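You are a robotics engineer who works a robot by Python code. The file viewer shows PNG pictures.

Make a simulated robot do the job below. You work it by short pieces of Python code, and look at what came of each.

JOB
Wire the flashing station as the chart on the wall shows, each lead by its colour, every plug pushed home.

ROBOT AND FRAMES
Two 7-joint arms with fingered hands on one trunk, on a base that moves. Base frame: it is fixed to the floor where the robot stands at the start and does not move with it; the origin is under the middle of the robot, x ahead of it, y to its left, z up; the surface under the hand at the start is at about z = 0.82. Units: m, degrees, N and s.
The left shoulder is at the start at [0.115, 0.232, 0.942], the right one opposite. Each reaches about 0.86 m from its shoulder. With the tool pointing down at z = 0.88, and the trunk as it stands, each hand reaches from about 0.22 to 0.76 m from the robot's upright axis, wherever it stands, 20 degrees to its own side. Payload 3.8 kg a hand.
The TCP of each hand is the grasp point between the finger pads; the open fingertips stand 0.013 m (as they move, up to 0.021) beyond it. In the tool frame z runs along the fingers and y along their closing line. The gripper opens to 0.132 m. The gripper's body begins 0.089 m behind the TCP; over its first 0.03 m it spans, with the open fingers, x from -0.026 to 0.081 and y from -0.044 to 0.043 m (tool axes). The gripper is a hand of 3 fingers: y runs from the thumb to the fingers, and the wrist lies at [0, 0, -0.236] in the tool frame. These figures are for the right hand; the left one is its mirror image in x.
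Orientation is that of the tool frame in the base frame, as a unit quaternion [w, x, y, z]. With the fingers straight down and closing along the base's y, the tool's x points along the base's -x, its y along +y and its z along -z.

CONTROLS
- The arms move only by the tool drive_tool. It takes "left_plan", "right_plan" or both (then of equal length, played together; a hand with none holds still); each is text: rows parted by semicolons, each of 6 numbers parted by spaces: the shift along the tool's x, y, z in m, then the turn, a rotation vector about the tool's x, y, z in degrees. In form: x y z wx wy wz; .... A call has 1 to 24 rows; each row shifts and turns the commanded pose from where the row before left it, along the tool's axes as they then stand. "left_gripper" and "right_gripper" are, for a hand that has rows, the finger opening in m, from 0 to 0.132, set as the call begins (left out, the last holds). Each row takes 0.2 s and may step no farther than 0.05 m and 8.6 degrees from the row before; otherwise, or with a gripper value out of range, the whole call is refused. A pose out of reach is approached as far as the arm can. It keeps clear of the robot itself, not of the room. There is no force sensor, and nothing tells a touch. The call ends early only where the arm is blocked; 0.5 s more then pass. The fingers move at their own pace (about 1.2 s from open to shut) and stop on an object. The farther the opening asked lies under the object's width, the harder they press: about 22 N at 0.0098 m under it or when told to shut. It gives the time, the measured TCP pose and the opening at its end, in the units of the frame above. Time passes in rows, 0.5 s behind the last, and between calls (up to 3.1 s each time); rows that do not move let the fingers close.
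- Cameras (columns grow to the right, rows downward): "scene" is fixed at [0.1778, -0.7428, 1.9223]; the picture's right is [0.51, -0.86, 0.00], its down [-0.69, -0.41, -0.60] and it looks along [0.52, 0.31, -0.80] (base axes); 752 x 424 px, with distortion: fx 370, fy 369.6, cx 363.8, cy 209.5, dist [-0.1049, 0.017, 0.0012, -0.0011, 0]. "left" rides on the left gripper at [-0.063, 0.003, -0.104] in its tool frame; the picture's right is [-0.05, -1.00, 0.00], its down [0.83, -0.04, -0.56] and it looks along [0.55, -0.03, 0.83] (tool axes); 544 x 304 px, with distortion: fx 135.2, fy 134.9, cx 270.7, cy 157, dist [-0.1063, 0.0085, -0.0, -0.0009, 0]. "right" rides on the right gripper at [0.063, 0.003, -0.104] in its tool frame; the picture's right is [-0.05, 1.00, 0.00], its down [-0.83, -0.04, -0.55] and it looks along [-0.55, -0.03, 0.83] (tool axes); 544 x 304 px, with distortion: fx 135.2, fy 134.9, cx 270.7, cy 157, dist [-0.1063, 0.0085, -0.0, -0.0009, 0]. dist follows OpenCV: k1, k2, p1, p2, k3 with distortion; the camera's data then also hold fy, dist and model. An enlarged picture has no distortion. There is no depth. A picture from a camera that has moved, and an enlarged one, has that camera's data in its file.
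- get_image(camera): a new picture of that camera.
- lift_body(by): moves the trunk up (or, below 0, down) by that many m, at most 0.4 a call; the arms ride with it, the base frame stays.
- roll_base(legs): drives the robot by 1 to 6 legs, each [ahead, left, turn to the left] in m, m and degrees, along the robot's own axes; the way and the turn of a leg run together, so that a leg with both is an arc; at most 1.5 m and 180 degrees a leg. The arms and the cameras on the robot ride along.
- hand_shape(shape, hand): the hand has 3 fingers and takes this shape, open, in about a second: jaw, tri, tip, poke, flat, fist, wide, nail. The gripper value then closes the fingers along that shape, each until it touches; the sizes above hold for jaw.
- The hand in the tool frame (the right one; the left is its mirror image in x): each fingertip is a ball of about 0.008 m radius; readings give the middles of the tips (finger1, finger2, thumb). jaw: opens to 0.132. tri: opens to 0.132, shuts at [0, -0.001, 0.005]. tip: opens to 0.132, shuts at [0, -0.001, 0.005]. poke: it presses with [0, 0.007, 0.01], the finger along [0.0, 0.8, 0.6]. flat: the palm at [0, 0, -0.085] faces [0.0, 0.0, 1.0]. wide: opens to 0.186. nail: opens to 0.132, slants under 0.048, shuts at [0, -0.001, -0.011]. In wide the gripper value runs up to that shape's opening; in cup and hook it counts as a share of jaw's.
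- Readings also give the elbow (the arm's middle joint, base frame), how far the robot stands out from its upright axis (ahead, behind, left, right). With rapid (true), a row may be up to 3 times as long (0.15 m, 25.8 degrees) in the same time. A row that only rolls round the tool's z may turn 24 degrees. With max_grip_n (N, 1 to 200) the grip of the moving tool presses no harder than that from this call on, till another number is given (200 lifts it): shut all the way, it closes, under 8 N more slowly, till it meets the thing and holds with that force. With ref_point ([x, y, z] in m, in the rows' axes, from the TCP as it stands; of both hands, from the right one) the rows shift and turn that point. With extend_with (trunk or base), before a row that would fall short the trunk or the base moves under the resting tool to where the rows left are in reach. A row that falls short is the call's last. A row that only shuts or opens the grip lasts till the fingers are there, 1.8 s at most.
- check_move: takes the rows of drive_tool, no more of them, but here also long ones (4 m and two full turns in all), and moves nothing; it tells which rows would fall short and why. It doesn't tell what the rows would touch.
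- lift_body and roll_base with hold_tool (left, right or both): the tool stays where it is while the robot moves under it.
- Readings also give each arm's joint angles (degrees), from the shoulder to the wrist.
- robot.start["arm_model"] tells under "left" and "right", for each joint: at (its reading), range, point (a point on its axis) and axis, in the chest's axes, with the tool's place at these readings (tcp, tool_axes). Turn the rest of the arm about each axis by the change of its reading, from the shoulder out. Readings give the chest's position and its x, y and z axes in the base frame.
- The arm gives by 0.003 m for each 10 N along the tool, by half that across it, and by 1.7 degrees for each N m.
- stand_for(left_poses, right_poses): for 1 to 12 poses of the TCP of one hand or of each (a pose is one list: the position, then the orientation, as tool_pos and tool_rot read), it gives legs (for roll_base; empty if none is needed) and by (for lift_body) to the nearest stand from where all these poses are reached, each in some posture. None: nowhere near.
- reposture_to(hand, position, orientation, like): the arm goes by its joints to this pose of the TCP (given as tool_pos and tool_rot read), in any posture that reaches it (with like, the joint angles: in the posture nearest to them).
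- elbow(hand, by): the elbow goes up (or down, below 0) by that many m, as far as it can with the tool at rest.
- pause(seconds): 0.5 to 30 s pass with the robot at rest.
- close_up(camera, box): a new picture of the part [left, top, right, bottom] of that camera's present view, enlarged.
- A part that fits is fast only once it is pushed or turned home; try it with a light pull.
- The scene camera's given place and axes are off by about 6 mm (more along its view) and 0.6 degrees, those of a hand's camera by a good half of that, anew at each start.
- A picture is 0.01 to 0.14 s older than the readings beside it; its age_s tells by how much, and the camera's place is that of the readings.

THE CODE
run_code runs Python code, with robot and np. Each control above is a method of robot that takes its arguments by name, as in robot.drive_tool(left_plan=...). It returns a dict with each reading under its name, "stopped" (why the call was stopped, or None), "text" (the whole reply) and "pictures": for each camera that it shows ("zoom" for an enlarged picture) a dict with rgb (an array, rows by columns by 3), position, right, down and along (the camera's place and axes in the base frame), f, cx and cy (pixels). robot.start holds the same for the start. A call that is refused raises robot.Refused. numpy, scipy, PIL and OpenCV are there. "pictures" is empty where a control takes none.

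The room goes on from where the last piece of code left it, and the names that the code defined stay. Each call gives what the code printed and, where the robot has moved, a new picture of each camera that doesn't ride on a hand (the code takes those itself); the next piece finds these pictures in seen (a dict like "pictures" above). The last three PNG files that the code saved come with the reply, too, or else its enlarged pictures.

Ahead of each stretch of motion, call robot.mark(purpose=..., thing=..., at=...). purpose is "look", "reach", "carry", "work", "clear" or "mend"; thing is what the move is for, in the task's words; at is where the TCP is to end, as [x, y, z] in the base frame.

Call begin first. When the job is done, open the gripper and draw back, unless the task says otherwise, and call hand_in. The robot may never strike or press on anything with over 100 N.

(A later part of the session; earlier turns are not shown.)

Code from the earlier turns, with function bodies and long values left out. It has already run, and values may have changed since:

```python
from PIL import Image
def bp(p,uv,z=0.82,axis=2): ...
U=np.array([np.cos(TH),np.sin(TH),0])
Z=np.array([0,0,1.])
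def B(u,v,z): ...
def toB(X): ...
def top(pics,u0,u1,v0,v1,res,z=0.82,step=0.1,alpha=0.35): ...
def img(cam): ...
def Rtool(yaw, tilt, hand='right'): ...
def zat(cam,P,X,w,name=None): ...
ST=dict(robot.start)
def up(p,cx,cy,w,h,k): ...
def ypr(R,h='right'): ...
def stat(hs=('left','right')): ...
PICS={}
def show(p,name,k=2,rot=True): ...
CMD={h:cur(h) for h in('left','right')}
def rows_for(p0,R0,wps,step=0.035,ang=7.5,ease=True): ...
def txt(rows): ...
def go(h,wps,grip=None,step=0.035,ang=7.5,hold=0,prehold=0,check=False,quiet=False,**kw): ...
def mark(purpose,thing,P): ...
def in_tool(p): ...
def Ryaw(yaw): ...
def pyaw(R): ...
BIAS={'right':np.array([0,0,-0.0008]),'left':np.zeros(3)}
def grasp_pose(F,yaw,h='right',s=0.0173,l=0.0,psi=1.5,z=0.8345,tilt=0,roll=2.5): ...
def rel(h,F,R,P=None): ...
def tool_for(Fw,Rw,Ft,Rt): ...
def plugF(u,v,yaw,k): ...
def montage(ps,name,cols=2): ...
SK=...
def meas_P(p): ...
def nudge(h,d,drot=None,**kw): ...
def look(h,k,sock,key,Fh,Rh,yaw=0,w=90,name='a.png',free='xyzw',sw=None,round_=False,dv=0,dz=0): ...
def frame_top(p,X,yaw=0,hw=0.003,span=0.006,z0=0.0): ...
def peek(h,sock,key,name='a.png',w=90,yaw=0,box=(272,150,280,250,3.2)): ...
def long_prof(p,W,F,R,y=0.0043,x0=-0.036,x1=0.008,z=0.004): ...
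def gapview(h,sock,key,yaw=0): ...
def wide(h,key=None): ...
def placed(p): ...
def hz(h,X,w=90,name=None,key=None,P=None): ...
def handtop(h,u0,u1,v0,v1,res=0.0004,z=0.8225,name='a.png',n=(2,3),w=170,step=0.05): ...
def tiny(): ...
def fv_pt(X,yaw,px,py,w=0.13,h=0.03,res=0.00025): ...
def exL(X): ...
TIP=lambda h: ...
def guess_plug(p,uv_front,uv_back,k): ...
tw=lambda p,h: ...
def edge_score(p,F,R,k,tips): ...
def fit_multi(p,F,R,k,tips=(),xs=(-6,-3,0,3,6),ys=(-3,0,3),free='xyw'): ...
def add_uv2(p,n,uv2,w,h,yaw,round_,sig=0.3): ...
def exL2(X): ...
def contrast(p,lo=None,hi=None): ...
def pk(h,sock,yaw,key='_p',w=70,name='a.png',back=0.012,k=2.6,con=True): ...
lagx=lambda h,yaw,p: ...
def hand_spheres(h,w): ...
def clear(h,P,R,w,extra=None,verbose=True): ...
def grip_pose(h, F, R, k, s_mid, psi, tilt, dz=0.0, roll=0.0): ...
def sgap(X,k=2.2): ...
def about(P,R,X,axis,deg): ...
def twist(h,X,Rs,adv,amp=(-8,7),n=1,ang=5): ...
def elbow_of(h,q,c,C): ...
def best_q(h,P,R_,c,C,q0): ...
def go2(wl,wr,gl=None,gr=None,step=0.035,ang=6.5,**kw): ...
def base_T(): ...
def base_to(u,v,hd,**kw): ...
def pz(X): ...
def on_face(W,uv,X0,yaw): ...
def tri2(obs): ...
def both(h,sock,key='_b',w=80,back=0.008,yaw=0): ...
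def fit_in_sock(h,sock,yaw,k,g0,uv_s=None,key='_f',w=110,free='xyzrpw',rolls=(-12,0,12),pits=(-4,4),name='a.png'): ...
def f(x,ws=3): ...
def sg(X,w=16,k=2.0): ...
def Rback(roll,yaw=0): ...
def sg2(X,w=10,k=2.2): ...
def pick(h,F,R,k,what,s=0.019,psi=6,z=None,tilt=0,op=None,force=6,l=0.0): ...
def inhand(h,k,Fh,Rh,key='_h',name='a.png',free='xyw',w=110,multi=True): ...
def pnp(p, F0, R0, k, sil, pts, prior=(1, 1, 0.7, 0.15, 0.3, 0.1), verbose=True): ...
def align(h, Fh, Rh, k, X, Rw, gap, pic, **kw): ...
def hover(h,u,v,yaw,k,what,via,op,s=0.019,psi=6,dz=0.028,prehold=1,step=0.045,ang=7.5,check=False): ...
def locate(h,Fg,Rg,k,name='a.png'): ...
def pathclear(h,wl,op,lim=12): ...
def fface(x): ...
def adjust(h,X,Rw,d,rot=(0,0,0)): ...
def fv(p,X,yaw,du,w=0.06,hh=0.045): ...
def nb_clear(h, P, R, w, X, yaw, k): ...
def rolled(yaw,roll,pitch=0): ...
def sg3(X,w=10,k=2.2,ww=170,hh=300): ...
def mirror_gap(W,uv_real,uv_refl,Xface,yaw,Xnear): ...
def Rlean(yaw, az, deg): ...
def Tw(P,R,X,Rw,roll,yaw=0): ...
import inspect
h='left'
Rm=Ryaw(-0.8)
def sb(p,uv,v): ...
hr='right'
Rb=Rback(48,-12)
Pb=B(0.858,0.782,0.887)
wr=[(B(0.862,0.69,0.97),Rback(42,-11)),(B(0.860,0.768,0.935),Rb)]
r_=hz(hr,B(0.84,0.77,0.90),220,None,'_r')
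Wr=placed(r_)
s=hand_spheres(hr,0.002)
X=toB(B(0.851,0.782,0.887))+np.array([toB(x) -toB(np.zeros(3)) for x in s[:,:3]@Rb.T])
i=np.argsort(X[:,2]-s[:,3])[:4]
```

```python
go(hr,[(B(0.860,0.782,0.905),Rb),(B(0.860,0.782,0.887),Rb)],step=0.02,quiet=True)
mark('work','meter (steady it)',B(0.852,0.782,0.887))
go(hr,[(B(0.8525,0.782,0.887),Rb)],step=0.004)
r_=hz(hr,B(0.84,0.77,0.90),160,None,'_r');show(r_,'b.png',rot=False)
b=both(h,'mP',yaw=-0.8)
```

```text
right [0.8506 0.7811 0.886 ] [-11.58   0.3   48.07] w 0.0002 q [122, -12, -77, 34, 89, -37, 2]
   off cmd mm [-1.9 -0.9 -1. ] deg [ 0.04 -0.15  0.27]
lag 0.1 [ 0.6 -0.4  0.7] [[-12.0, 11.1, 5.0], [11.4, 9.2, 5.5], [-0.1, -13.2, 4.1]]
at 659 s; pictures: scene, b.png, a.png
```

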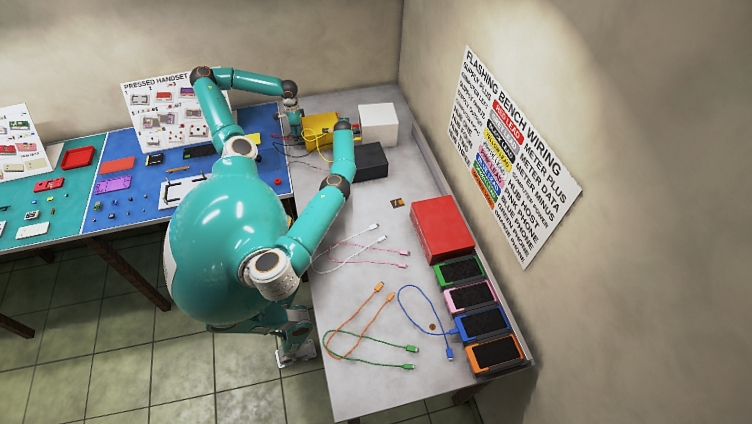

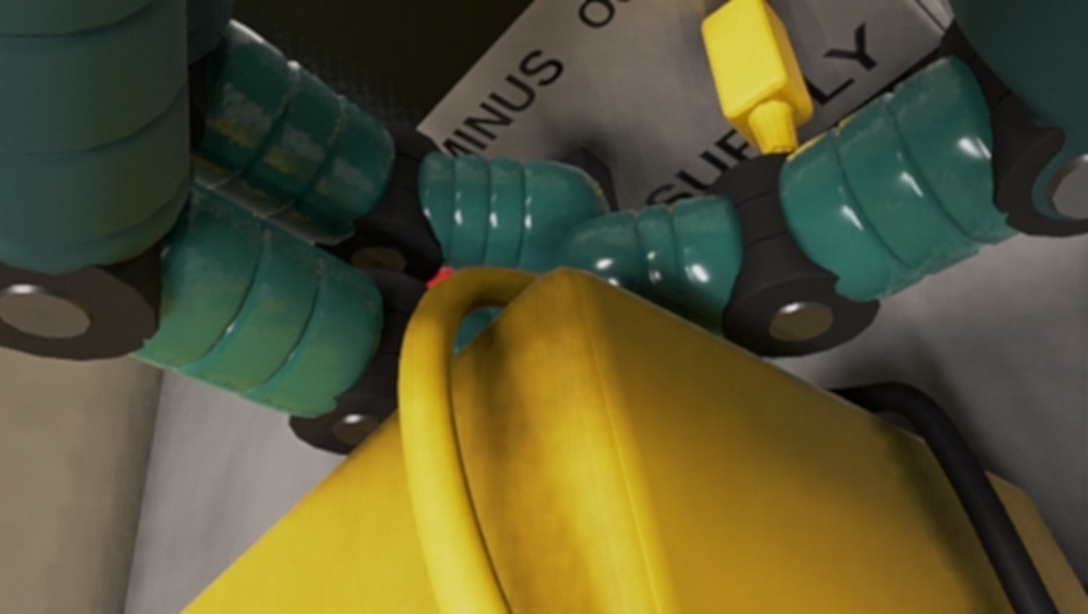

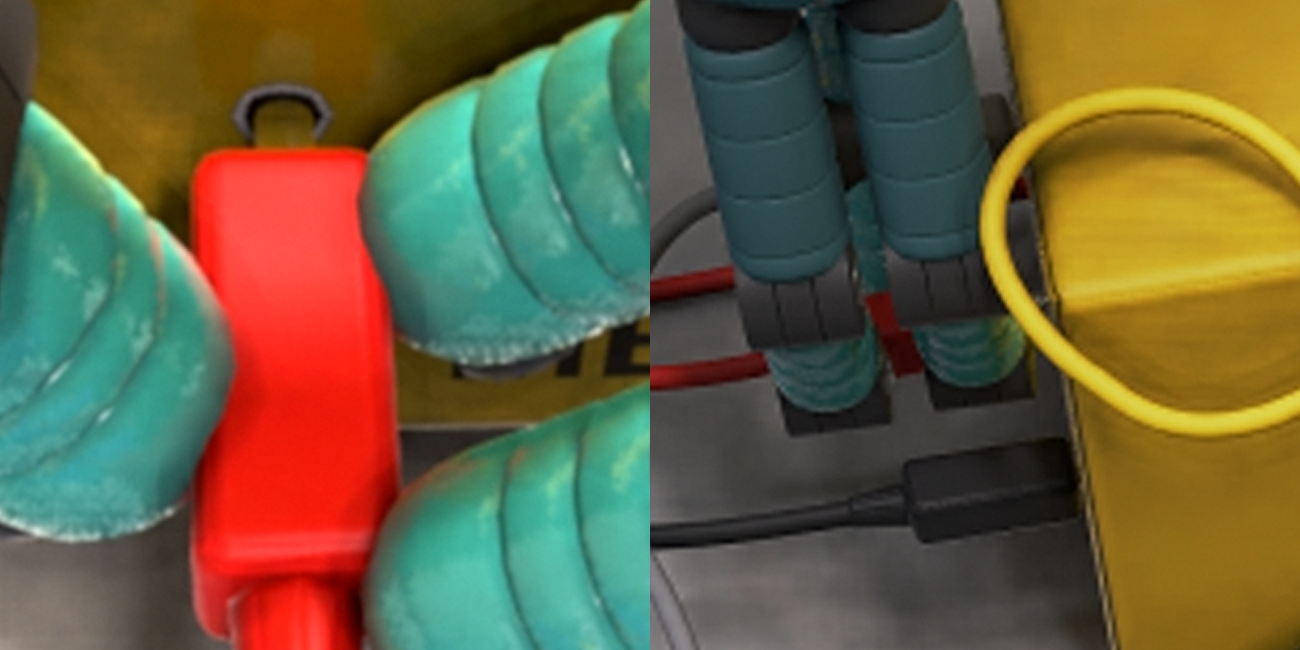

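```python
mark('work','red lead, second plug into METER PLUS',SK['mP']-0.0195*U+0.005*Z)
P0,R0=CMD[h];Pn,Rn=adjust(h,SK['mP'],Rm,(-5.5,0,-1.3))
go2([(P0,R0)],[(B(0.8505,0.782,0.887),Rb)],gl=0.019,max_grip_n=22)
go(h,[(Pn,Rn)],step=0.01,quiet=True)
go(h,[],grip=0.0,hold=1,max_grip_n=22)
b=both(h,'mP',yaw=-0.8,back=0.014)
```

```text
left [0.6595 0.8198 0.8663] [-5.42  1.9   0.27] w 0.0204 q [95, 128, -84, 123, 104, -68, -89]
right [0.8499 0.7811 0.8863] [-11.72   0.21  48.04] w 0.0002 q [122, -11, -78, 34, 88, -37, 3]
left [0.6525 0.8217 0.8633] [-5.43  2.    0.06] w 0.0073 q [94, 129, -85, 124, 104, -67, -89]
   off cmd mm [-0.2 -0.  -3.3] deg [-0.05 -0.16 -0.04]
lag 1.3 [-1.3 -0.1 -0.8] [[-12.0, 8.1, 4.5], [11.5, 8.0, 5.3], [-0.4, -14.3, 3.1]]
at 663 s; pictures: scene, a.png
```

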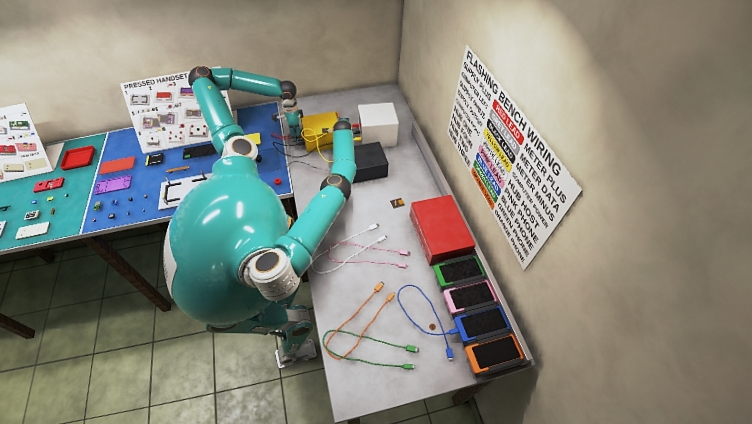

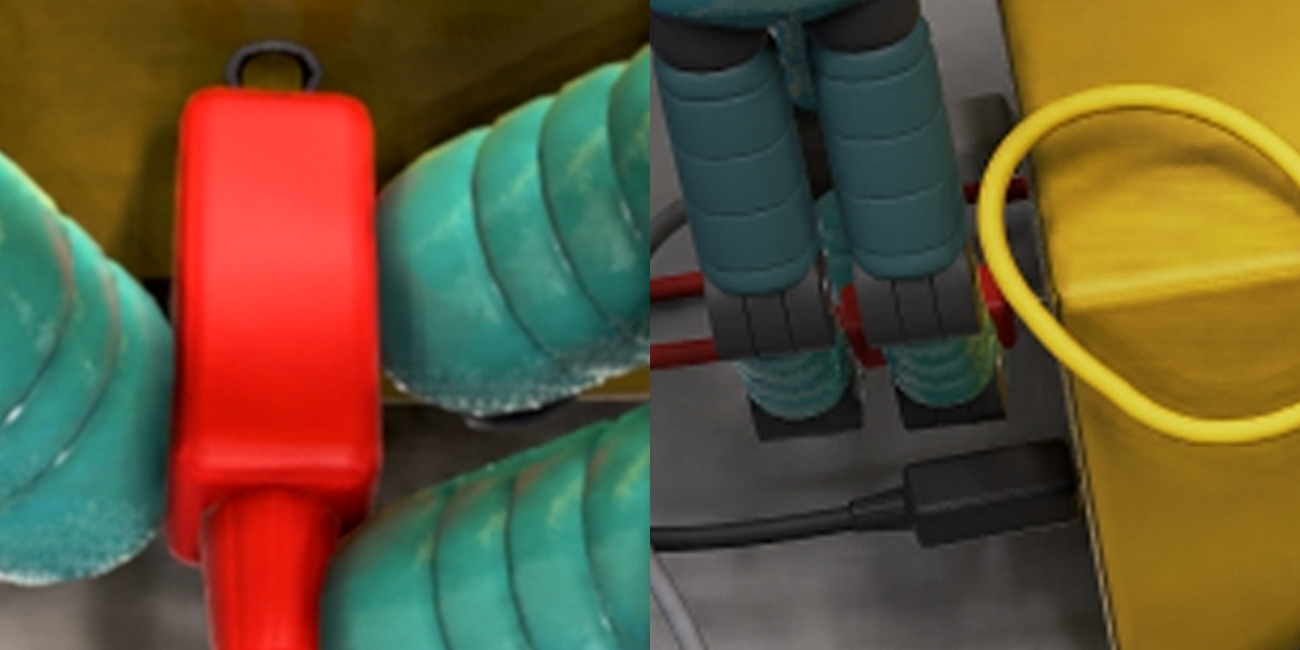

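```python
P0,R0=CMD[h];go(h,[(P0+0.002*Rm[:,0]+0.0006*Z,R0)],quiet=True)
twist(h,SK['mP'],Rm,0.0055,amp=(-6,6))
b=both(h,'mP',yaw=-0.8,back=0.010);stat([hr])
```

```text
left [0.6556 0.8207 0.8643] [-5.17  1.65  0.27] w 0.0067 q [93, 128, -83, 123, 104, -68, -89]
   off cmd mm [-4.5 -0.9 -2.9] deg [0.19 0.17 0.22]
lag 5.4 [-5.2 -0.6 -3.1] [[-12.0, 8.1, 4.5], [11.9, 7.5, 4.3], [-0.1, -13.1, 2.3]]
right [0.8496 0.78   0.8872] [-11.66   0.42  48.09] w 0.0002 q [122, -11, -78, 34, 89, -37, 3]
at 665 s; pictures: scene, a.png
```

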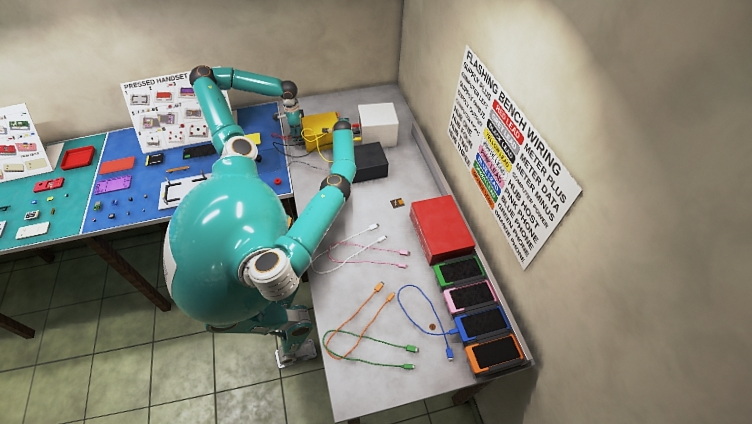

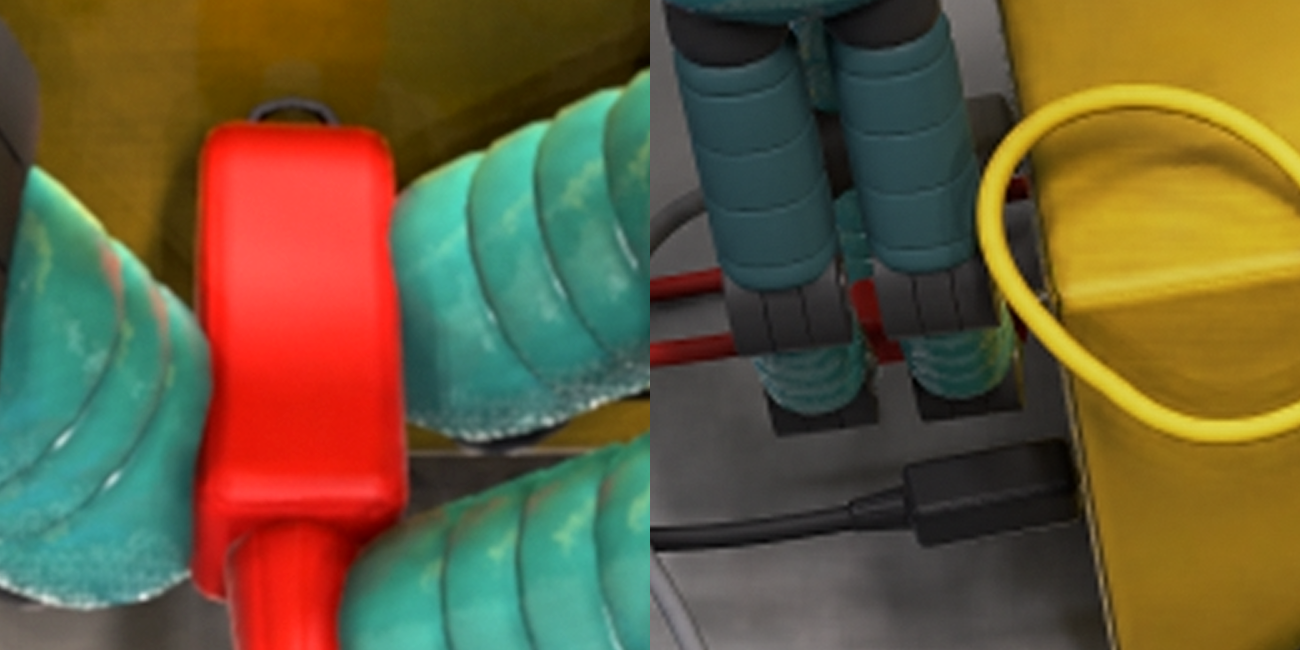

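```python
P0,R0=CMD[h];CMD[h]=(P0,R0)
wps=[about(P0+Rm[:,0]*0.0012*(i+1)+0.0003*(i+1)*Z,R0,SK['mP'],Rm[:,0],dg) for i,dg in enumerate((-7,7,0))]
go(h,wps,ang=5)
b=both(h,'mP',yaw=-0.8,back=0.010);stat([hr])
```

```text
left [0.6599 0.8204 0.8651] [-5.07  1.49  0.07] w 0.0067 q [92, 128, -82, 123, 105, -68, -89]
   off cmd mm [-3.9 -1.1 -3. ] deg [0.01 0.35 0.32]
lag 5.4 [-6.  -1.4 -2.3] [[-12.0, 8.1, 4.5], [11.9, 7.5, 4.3], [-0.1, -13.1, 2.3]]
right [0.8496 0.78   0.8871] [-11.72   0.21  48.04] w 0.0002 q [122, -11, -78, 34, 88, -37, 3]
at 667 s; pictures: scene, a.png
```

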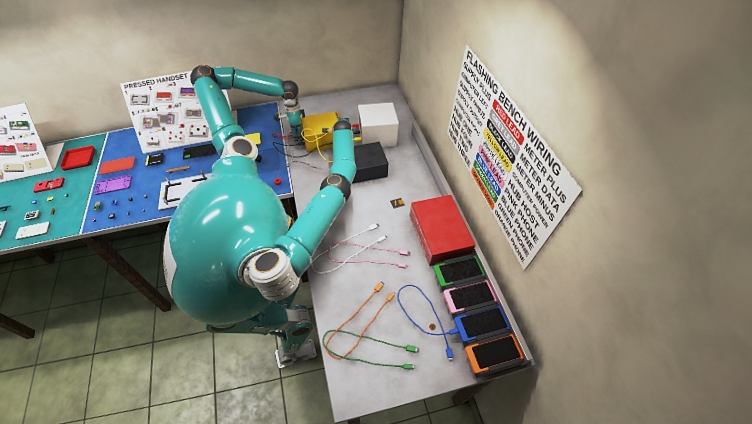

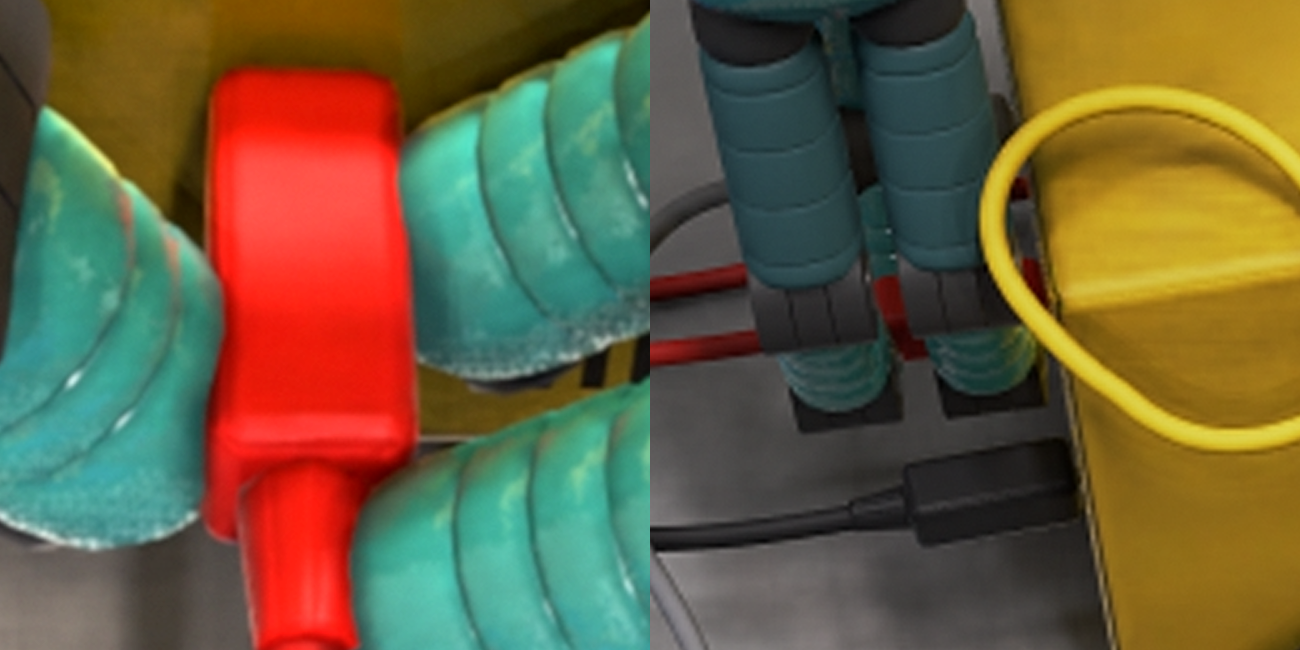

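```python
p=placed(hz(h,SK['mP']+0.01*Z,130,None,'_f2'))
i1=fv(placed(PICS['_f']),SK['mP']+0.01*Z,-0.8,0);i2=fv(p,SK['mP']+0.01*Z,-0.8,1.0)
montage([i1,i2],'a.png')
```

```text
at 667 s; pictures: a.png
```

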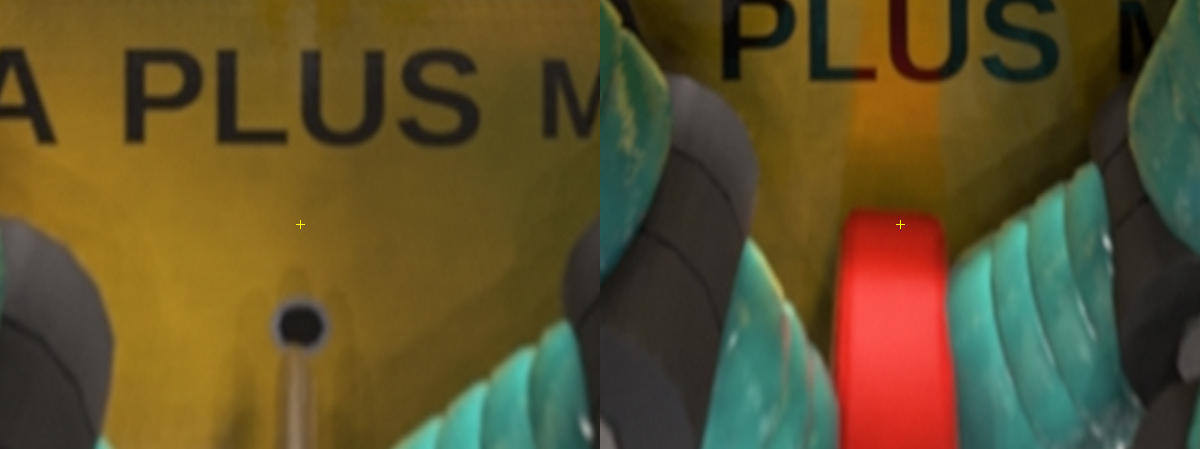

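```python
P0,R0=CMD[h]
go(h,[(P0-0.0080*Rm[:,0],R0)],step=0.004)
a=hz(h,SK['mP']+0.01*Z,130,None,'_f3');print('lag',lagx(h,-0.8,a)*1e3)
i3=fv(placed(a),SK['mP']+0.01*Z,-0.8,-1.0);montage([i2,i3],'a.png')
```

```text
left [0.6582 0.8221 0.8649] [-5.32  2.15  0.01] w 0.0067 q [92, 129, -82, 123, 105, -67, -89]
   off cmd mm [ 2.4  0.5 -3.2] deg [-0.12 -0.31  0.06]
lag -2.021746203807955
at 668 s; pictures: scene, a.png
```

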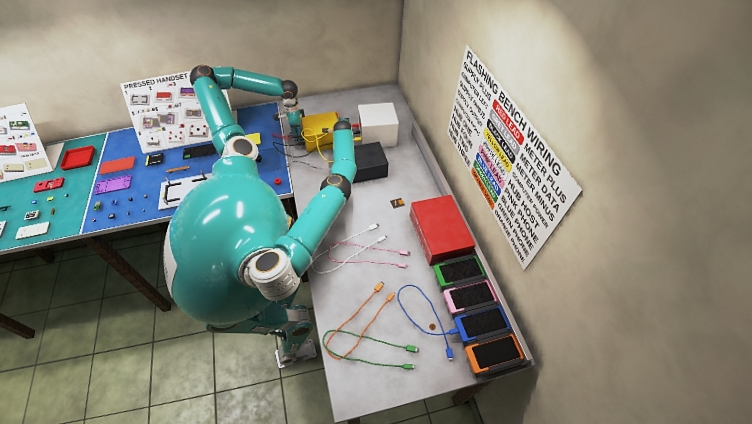

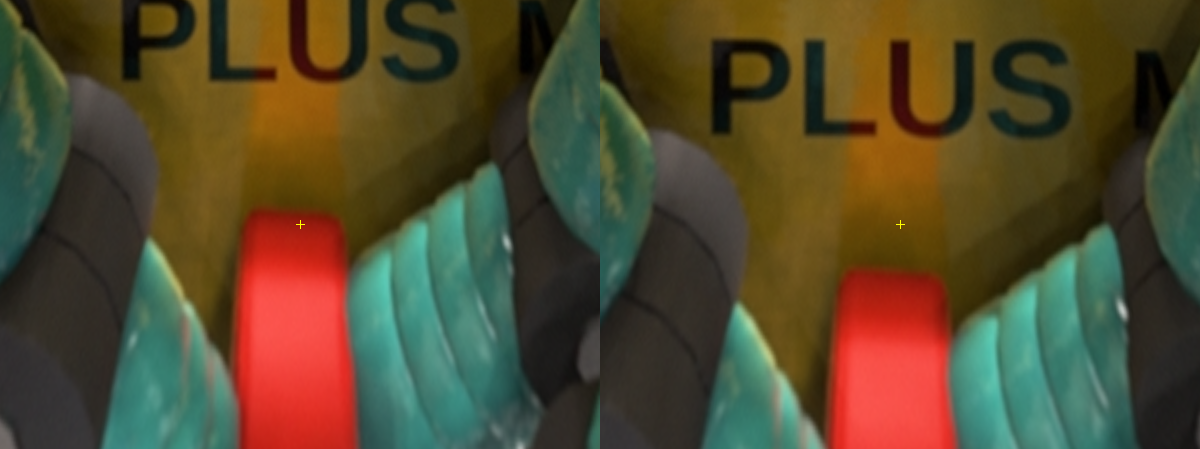

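```python
sc=img('scene')
ps=[zat('scene',sc,B(u,v,0.82),110) for u,v in[(0.72,0.38),(0.86,0.28),(0.70,0.1),(0.88,0.05),(0.72,-0.12),(0.9,-0.14)]]
im=top(ps,0.55,1.05,-0.26,0.62,0.0008)
try: Image.fromarray(im).save('a.png')
except Exception as e: print(e,type(im))
```

```text
at 668 s; pictures: a.png
```

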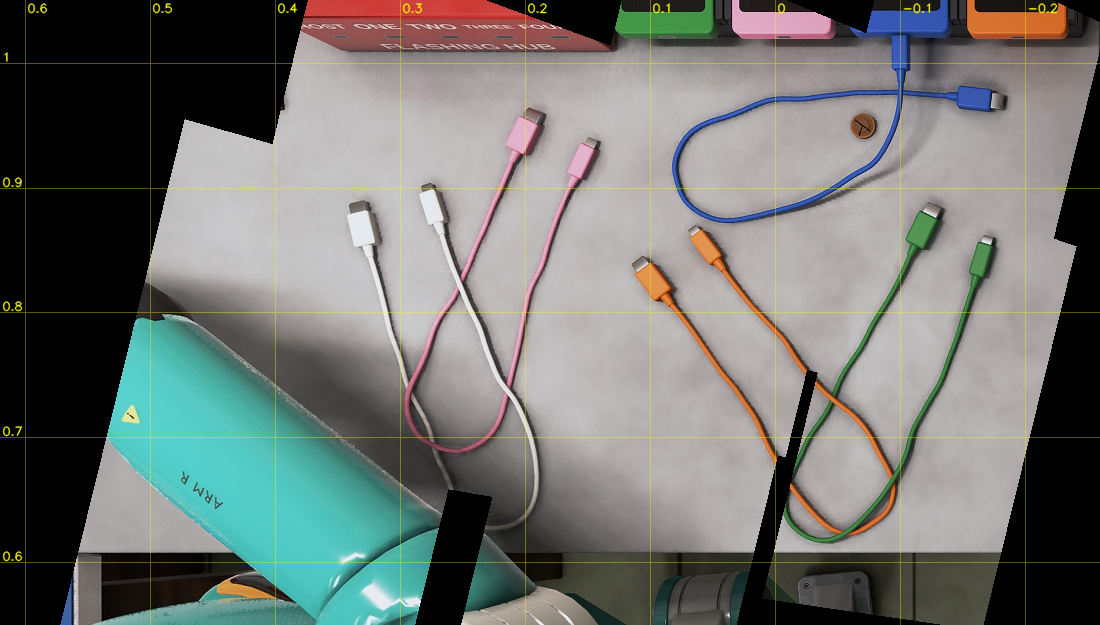

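```python
P0,R0=CMD[h];Pr,_=CMD[hr]
mark('clear','red lead, second plug',B(0.645,0.822,0.975))
go2([(P0+0.002*U,R0)],[(Pr+0.008*U,Rb)],gl=0.021)
go2([(P0+0.001*U+0.025*Z,R0),(B(0.645,0.822,0.975),Rtool(-5,1,h))],[(B(0.860,0.775,0.91),Rb),(B(0.860,0.765,0.94),Rb),(B(0.862,0.69,0.975),Rback(42,-11))],step=0.03)
sc=img('scene');zz=zat('scene',sc,B(0.70,0.80,0.87),110,'a.png')
# plan check
Fg=plugF(0.855,0.324,13,'A');Pg,Rg=grasp_pose(Fg,13,hr,s=0.0195,psi=5.5,z=0.817,roll=0)
wr=[(B(0.85,0.50,0.975),Rback(22,4)),(B(0.85,0.36,0.91),Rback(4,15)),(Pg+0.028*Z,Rg)]
wl=[(B(0.70,0.82,1.0),Rtool(-5,1,h)),(B(0.86,0.73,1.0),Rtool(-5,1,h)),(B(0.995,0.615,0.96),Rtool(-5,1,h))]
pathclear(hr,wr,0.028);pathclear(h,wl,0.002)
print(robot.check_move(left_plan=txt(rows_for(*CMD[h],wl,0.045,7.5)))['text']);go(hr,wr,check=True,step=0.045)
```

```text
left [0.66   0.8204 0.8658] [-5.22  2.    0.06] w 0.0209 q [92, 128, -82, 123, 105, -67, -89]
right [0.8552 0.7815 0.8869] [-11.34   0.55  47.95] w 0.0002 q [122, -13, -76, 31, 90, -38, -1]
left [0.6474 0.8233 0.9723] [-5.17  1.12 -0.23] w 0.0206 q [99, 133, -69, 118, 114, -88, -92]
right [0.8601 0.6882 0.9753] [-10.36   0.43  42.21] w 0.0002 q [130, 12, -80, 65, 93, -48, 14]
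every row is in reach
left fingertips at the last pose, as now bent (base frame): [[1.114, -0.283, 0.952], [1.13, -0.301, 0.954], [1.151, -0.268, 0.955]]
11 every row is in reach
right fingertips at the last pose, as now bent (base frame): [[0.814, -0.373, 0.856], [0.836, -0.383, 0.856], [0.823, -0.382, 0.858]]
at 674 s; pictures: scene, a.png
```

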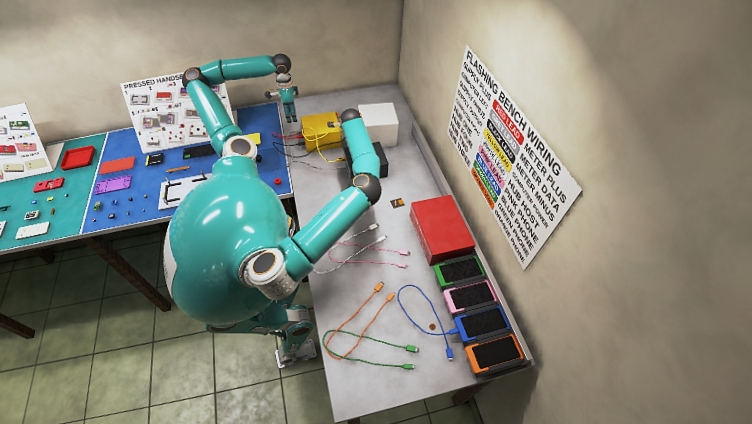

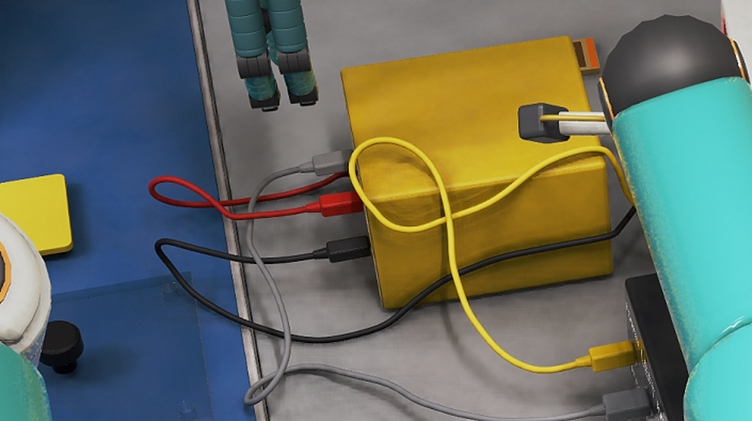

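```python
w_=hz(h,B(0.67,0.822,0.86),170,None,'_m');show(w_,'b.png',rot=False)
mark('reach','white lead, big plug',Pg)
go2(wl,wr,gl=0.002,gr=0.028,step=0.045,ang=7.5)
F,R=locate(hr,Fg,Ryaw(13),'A')
lw=wide(h);show(lw,'c.png',rot=False)
```

```text
left [0.9958 0.6153 0.9607] [-5.17  1.07 -0.13] w 0.0 q [113, 56, -64, 66, 91, -102, -69]
right [0.8489 0.3225 0.8423] [18.79  0.11  0.03] w 0.0266 q [120, 48, -89, 109, 97, -77, -14]
score 4.83 fit {'x': np.float64(-0.01), 'y': np.float64(-0.0), 'w': np.float64(-0.01)} n 80 rms 0.85
[0.8678 0.3257 0.825 ] 12.7
at 683 s; pictures: scene, b.png, a.png, c.png
```

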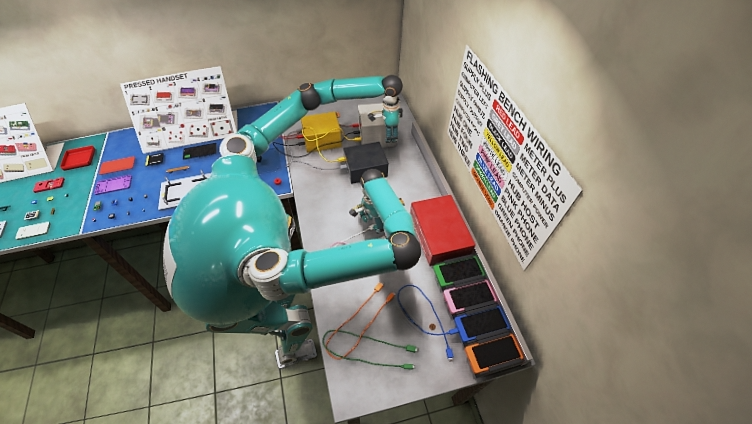

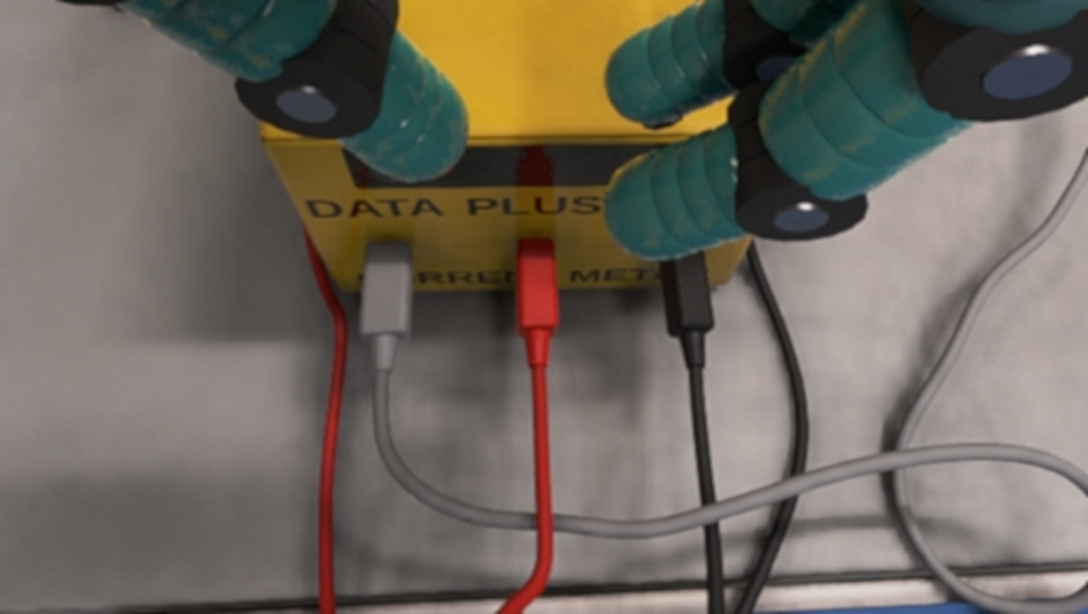

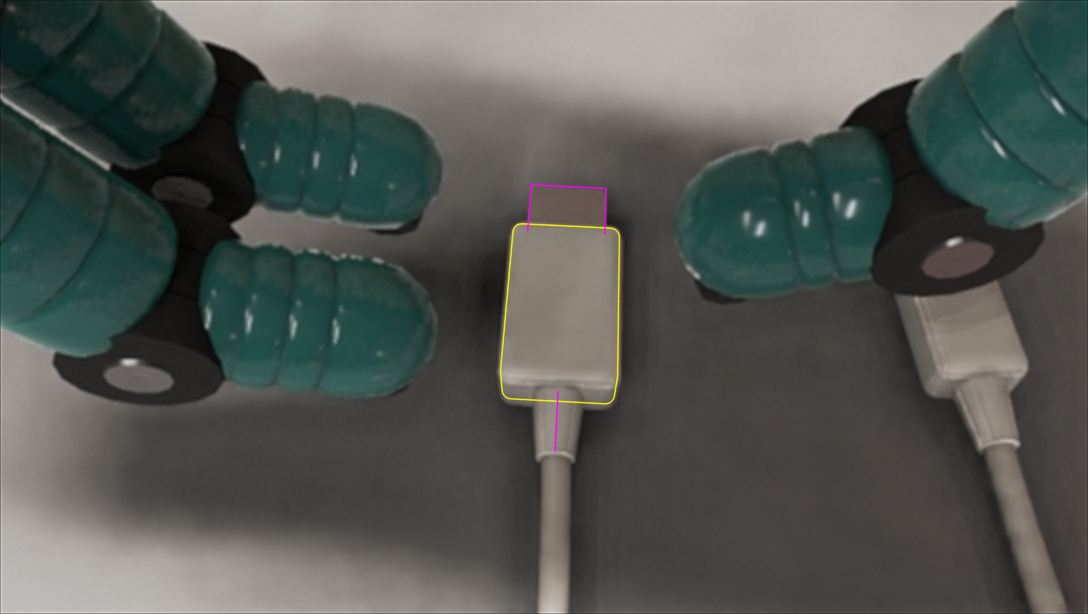

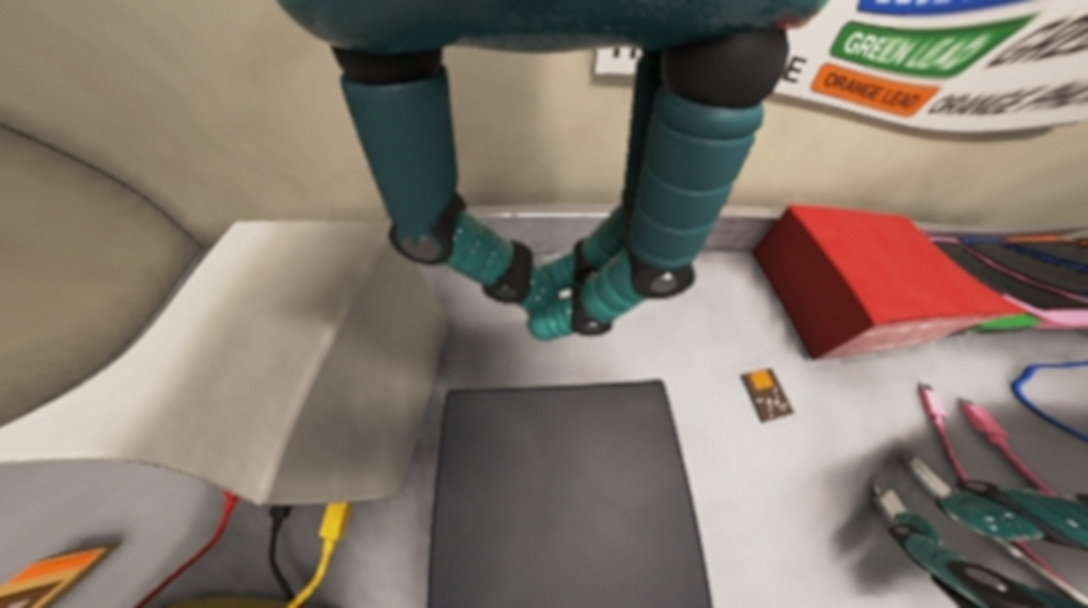

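```python
Pg,Rg=grasp_pose(F,pyaw(R),hr,s=0.0195,psi=5.5,z=0.817,roll=0)
for op in(0.028,0.025):print(op,nb_clear(hr,Pg+BIAS[hr],Rg,op,plugF(0.873,0.267,17.5,'C'),17.5,'C'))
Wl=placed(lw)
for uv in[(450,392),(662,380)]:print(toB(bp(Wl,np.array(uv)/2,0.902)).round(4))
l2=hz(h,B(0.97,0.605,0.902),260,None,'_l');show(l2,'a.png',rot=False)
print(toB(meas_P(l2)),toB(l2['cmd'][0]))
```

```text
0.028 2.7
0.025 3.9
[0.9686 0.6678 0.902 ]
[0.9704 0.5453 0.902 ]
[0.99528041 0.61495261 0.95933934] [0.9960351  0.61486374 0.9585    ]
at 686 s; pictures: a.png
```

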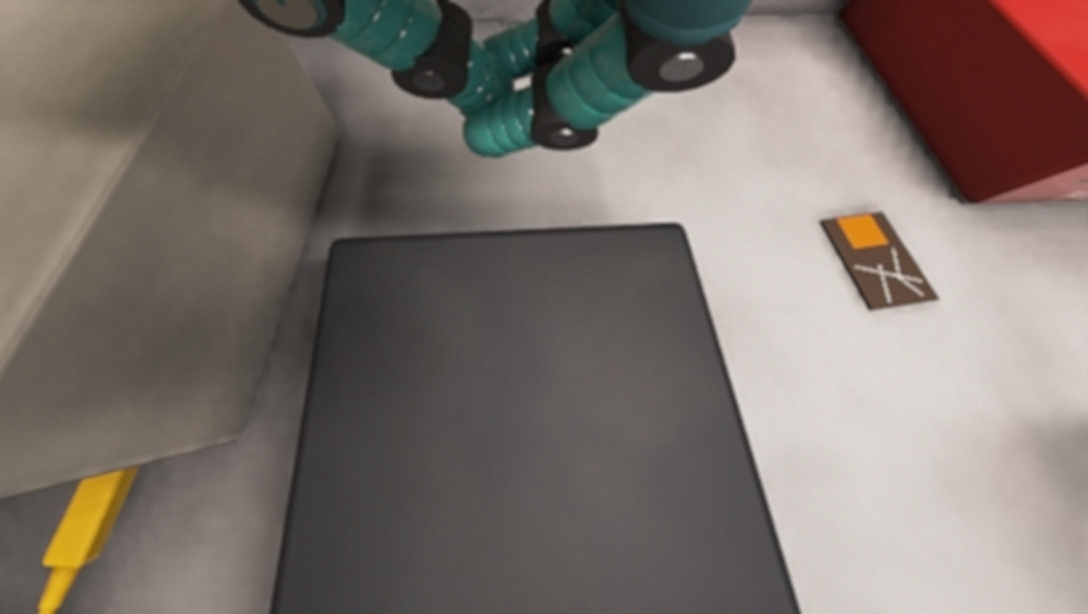

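```python
pick(hr,F,R,'A','white lead, big plug',s=0.0195,psi=5.5,op=0.025)
Fh,Rh=rel(hr,F,R)
P0,R0=CMD[hr]
mark('carry','white lead, big plug to COMPUTER RIGHT',SK['cR']-0.045*U-0.01*Z)
go(hr,[(P0+0.016*Z,R0)],step=0.008)
Fh,Rh=inhand(hr,'A',np.array([Fh[0],Fh[1],-0.0097]),Rh)
```

```text
{}
right [0.848  0.3215 0.8159] [18.79  0.22  0.05] w 0.0258 q [119, 48, -89, 110, 94, -76, -13]
   off cmd mm [-0.7  0.1 -1.1] deg [ 0.12 -0.19  0.56]
[[12.2, 14.1, -10.7], [-12.1, 14.2, -10.9], [0.0, -16.7, -12.3]]
right [0.8488 0.3207 0.8317] [18.79  0.11  0.03] w 0.0114 q [120, 48, -88, 110, 96, -77, -13]
   off cmd mm [ 0.1 -0.7 -1.3] deg [ 0.06 -0.1   0.56]
score 4.99 fit {'x': np.float64(-0.0), 'y': np.float64(-0.01), 'w': np.float64(-0.03)} n 48 rms 0.49
in hand [-17.4  -3.8  -9.7] rpw [  0.    0.  -10.7] [[11.9, 11.6, -11.2], [-11.9, 13.2, -11.3], [0.1, -15.5, -11.9]]
at 691 s; pictures: scene, a.png
```

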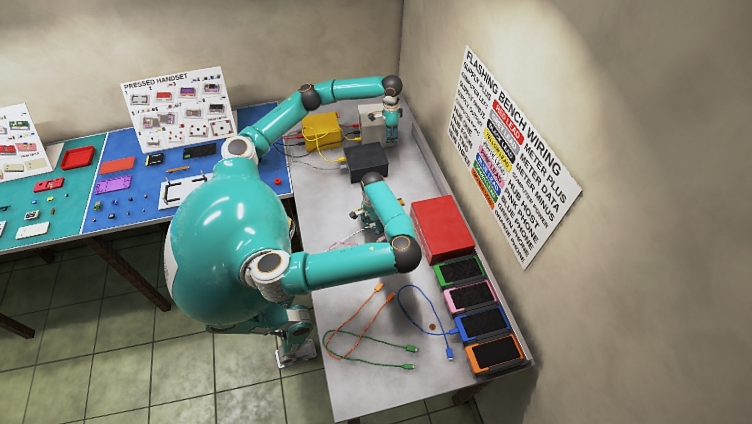

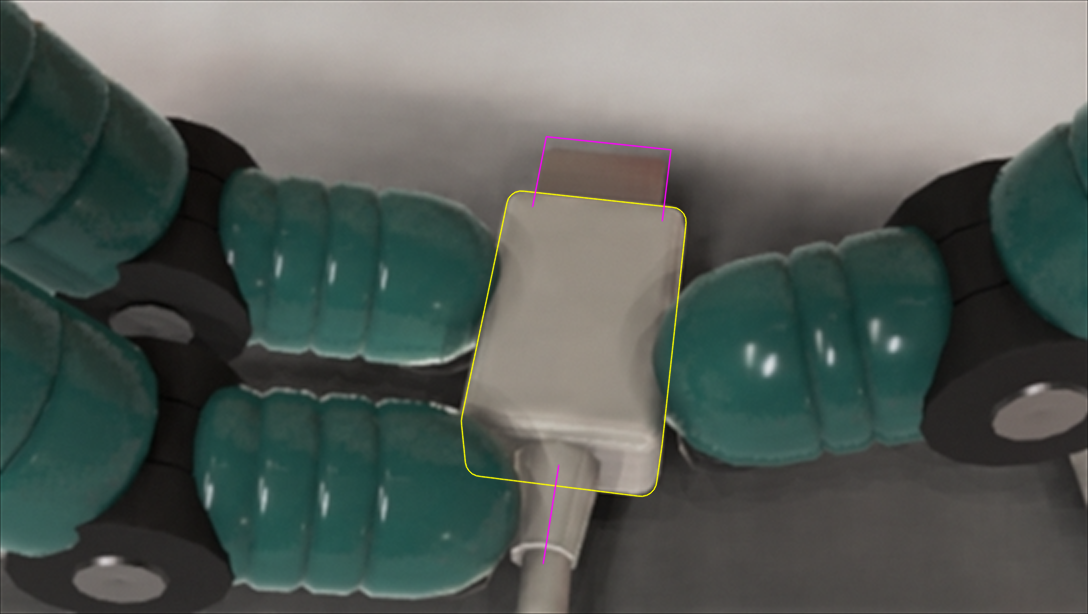

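```python
R00r=Rtool(0,0,hr).T@Ryaw(0)
Rc=Ryaw(0.5)
Pt,Rt=tool_for(SK['cR']-(0.009+0.018)*Rc[:,0],Rc,Fh,Rh);print(toB(Pt),ypr(Rt,hr))
wr=[(B(0.835,0.36,0.843),Rtool(18,0,hr)),(B(0.79,0.45,0.853),Rtool(15,0,hr)),(B(0.772,0.52,0.858),Rt),(Pt-BIAS[hr]+0.006*Z,Rt)]
pathclear(hr,wr,0.014)
print('nb',nb_clear(hr,Pt+0.006*Z,Rt,0.014,SK['cL'],0.5,'A'))
wl=[(B(1.001,0.59,0.925),Rtool(0,0,h)),(B(1.000,0.588,0.887),Rtool(0,0,h))]
go2(wl,wr,step=0.025)
a=hz(hr,TIP(hr),110,None,'_h');show(a,'a.png',rot=False)
zz=zat('scene',img('scene'),B(0.82,0.40,0.84),200,'b.png')
l2=hz(h,B(0.975,0.585,0.895),140,None,'_l');show(l2,'c.png',rot=False)
print(np.round(np.array(ST[hr+'_fingertips'])*1e3,1).tolist())
```

```text
[0.77475461 0.56379169 0.85153259] [11.2222525  0.         0.       ]
nb 6.5
left [1.0011 0.5876 0.8882] [-0.04  0.11  0.04] w 0.0 q [108, 52, -65, 67, 88, -96, -61]
right [0.773  0.5628 0.858 ] [11.53 -0.02  0.47] w 0.0112 q [129, 5, -84, 68, 101, -82, -3]
[[11.9, 11.6, -11.2], [-11.9, 11.8, -11.0], [0.1, -15.5, -11.9]]
at 700 s; pictures: scene, a.png, b.png, c.png
```

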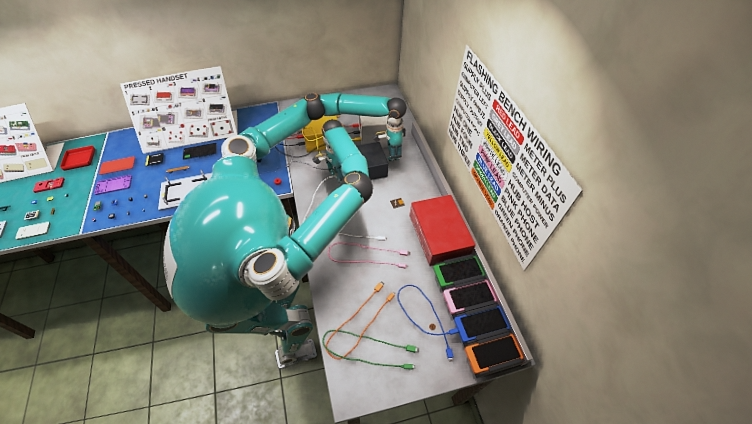

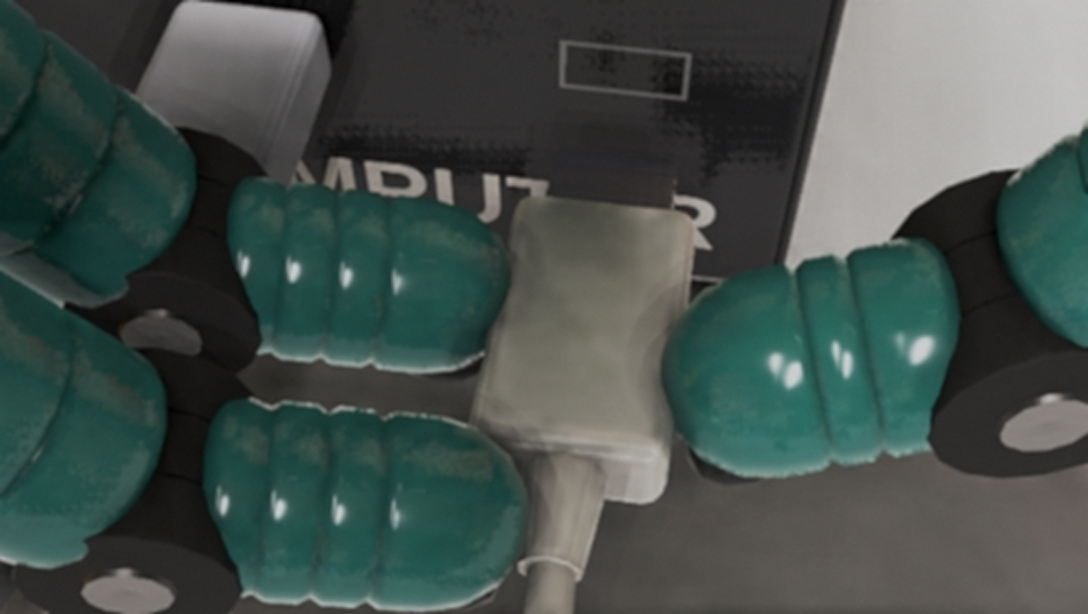

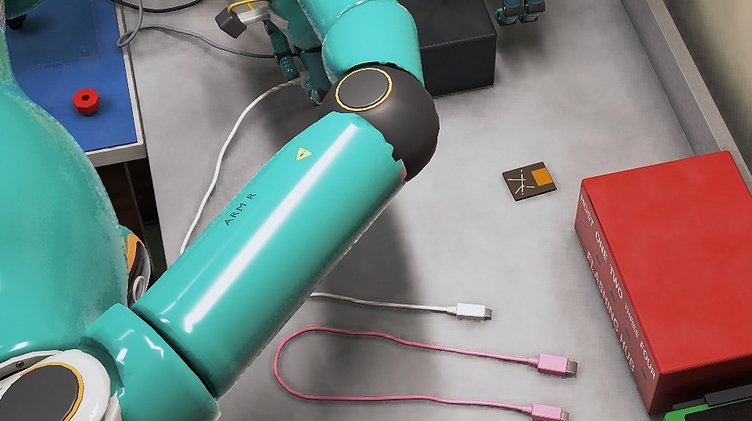

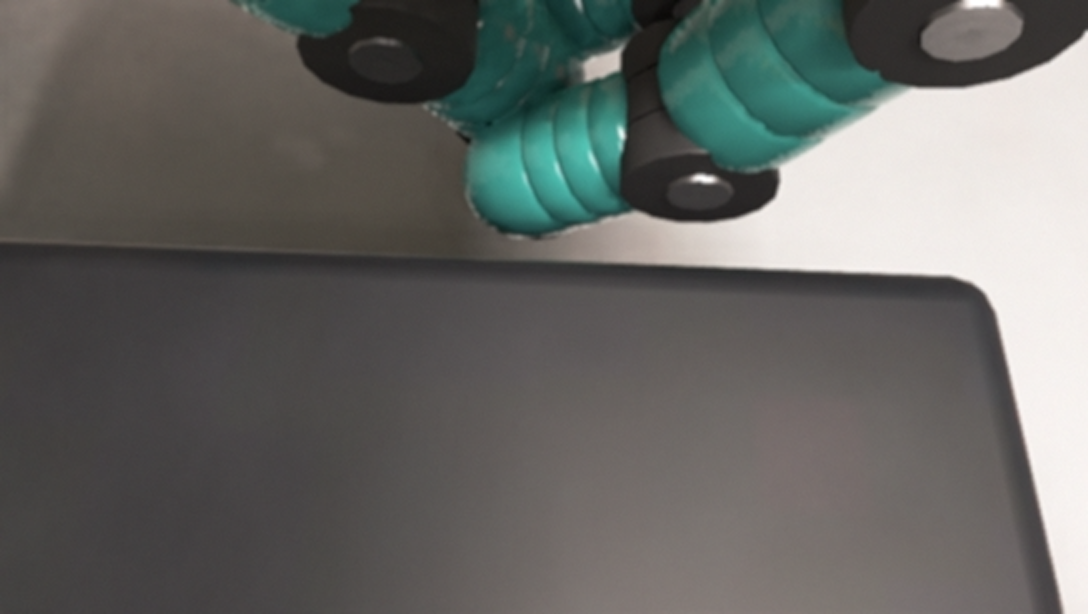

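```python
def gam(p,g=0.5):
    q=dict(p);q['rgb']=(255*(np.asarray(p['rgb'])/255.)**g).astype(np.uint8);return q
a=hz(hr,TIP(hr)+0.004*U,90,None,'_h');W=placed(a);T=in_tool(a)
show(gam(a),'a.png',rot=False)
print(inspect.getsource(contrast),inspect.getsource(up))
Wl=placed(l2)
for uv in[(100,244),(940,276)]:print(toB(bp(Wl,np.array(uv)/2,0.901)).round(4))
print(toB(meas_P(l2)))
```

```text
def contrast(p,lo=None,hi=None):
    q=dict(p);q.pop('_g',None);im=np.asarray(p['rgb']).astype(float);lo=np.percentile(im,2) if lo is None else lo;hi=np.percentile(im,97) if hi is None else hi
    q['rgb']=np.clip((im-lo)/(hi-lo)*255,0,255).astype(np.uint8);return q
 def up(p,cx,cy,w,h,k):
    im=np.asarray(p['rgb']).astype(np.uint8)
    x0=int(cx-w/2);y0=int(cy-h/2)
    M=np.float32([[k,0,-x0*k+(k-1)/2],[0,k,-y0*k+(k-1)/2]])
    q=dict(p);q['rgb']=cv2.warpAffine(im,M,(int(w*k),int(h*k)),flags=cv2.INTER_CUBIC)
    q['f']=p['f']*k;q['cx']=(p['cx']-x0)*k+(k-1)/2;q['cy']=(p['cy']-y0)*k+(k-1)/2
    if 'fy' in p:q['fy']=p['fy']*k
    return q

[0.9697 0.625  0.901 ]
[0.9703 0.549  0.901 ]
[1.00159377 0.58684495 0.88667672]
at 703 s; pictures: a.png
```

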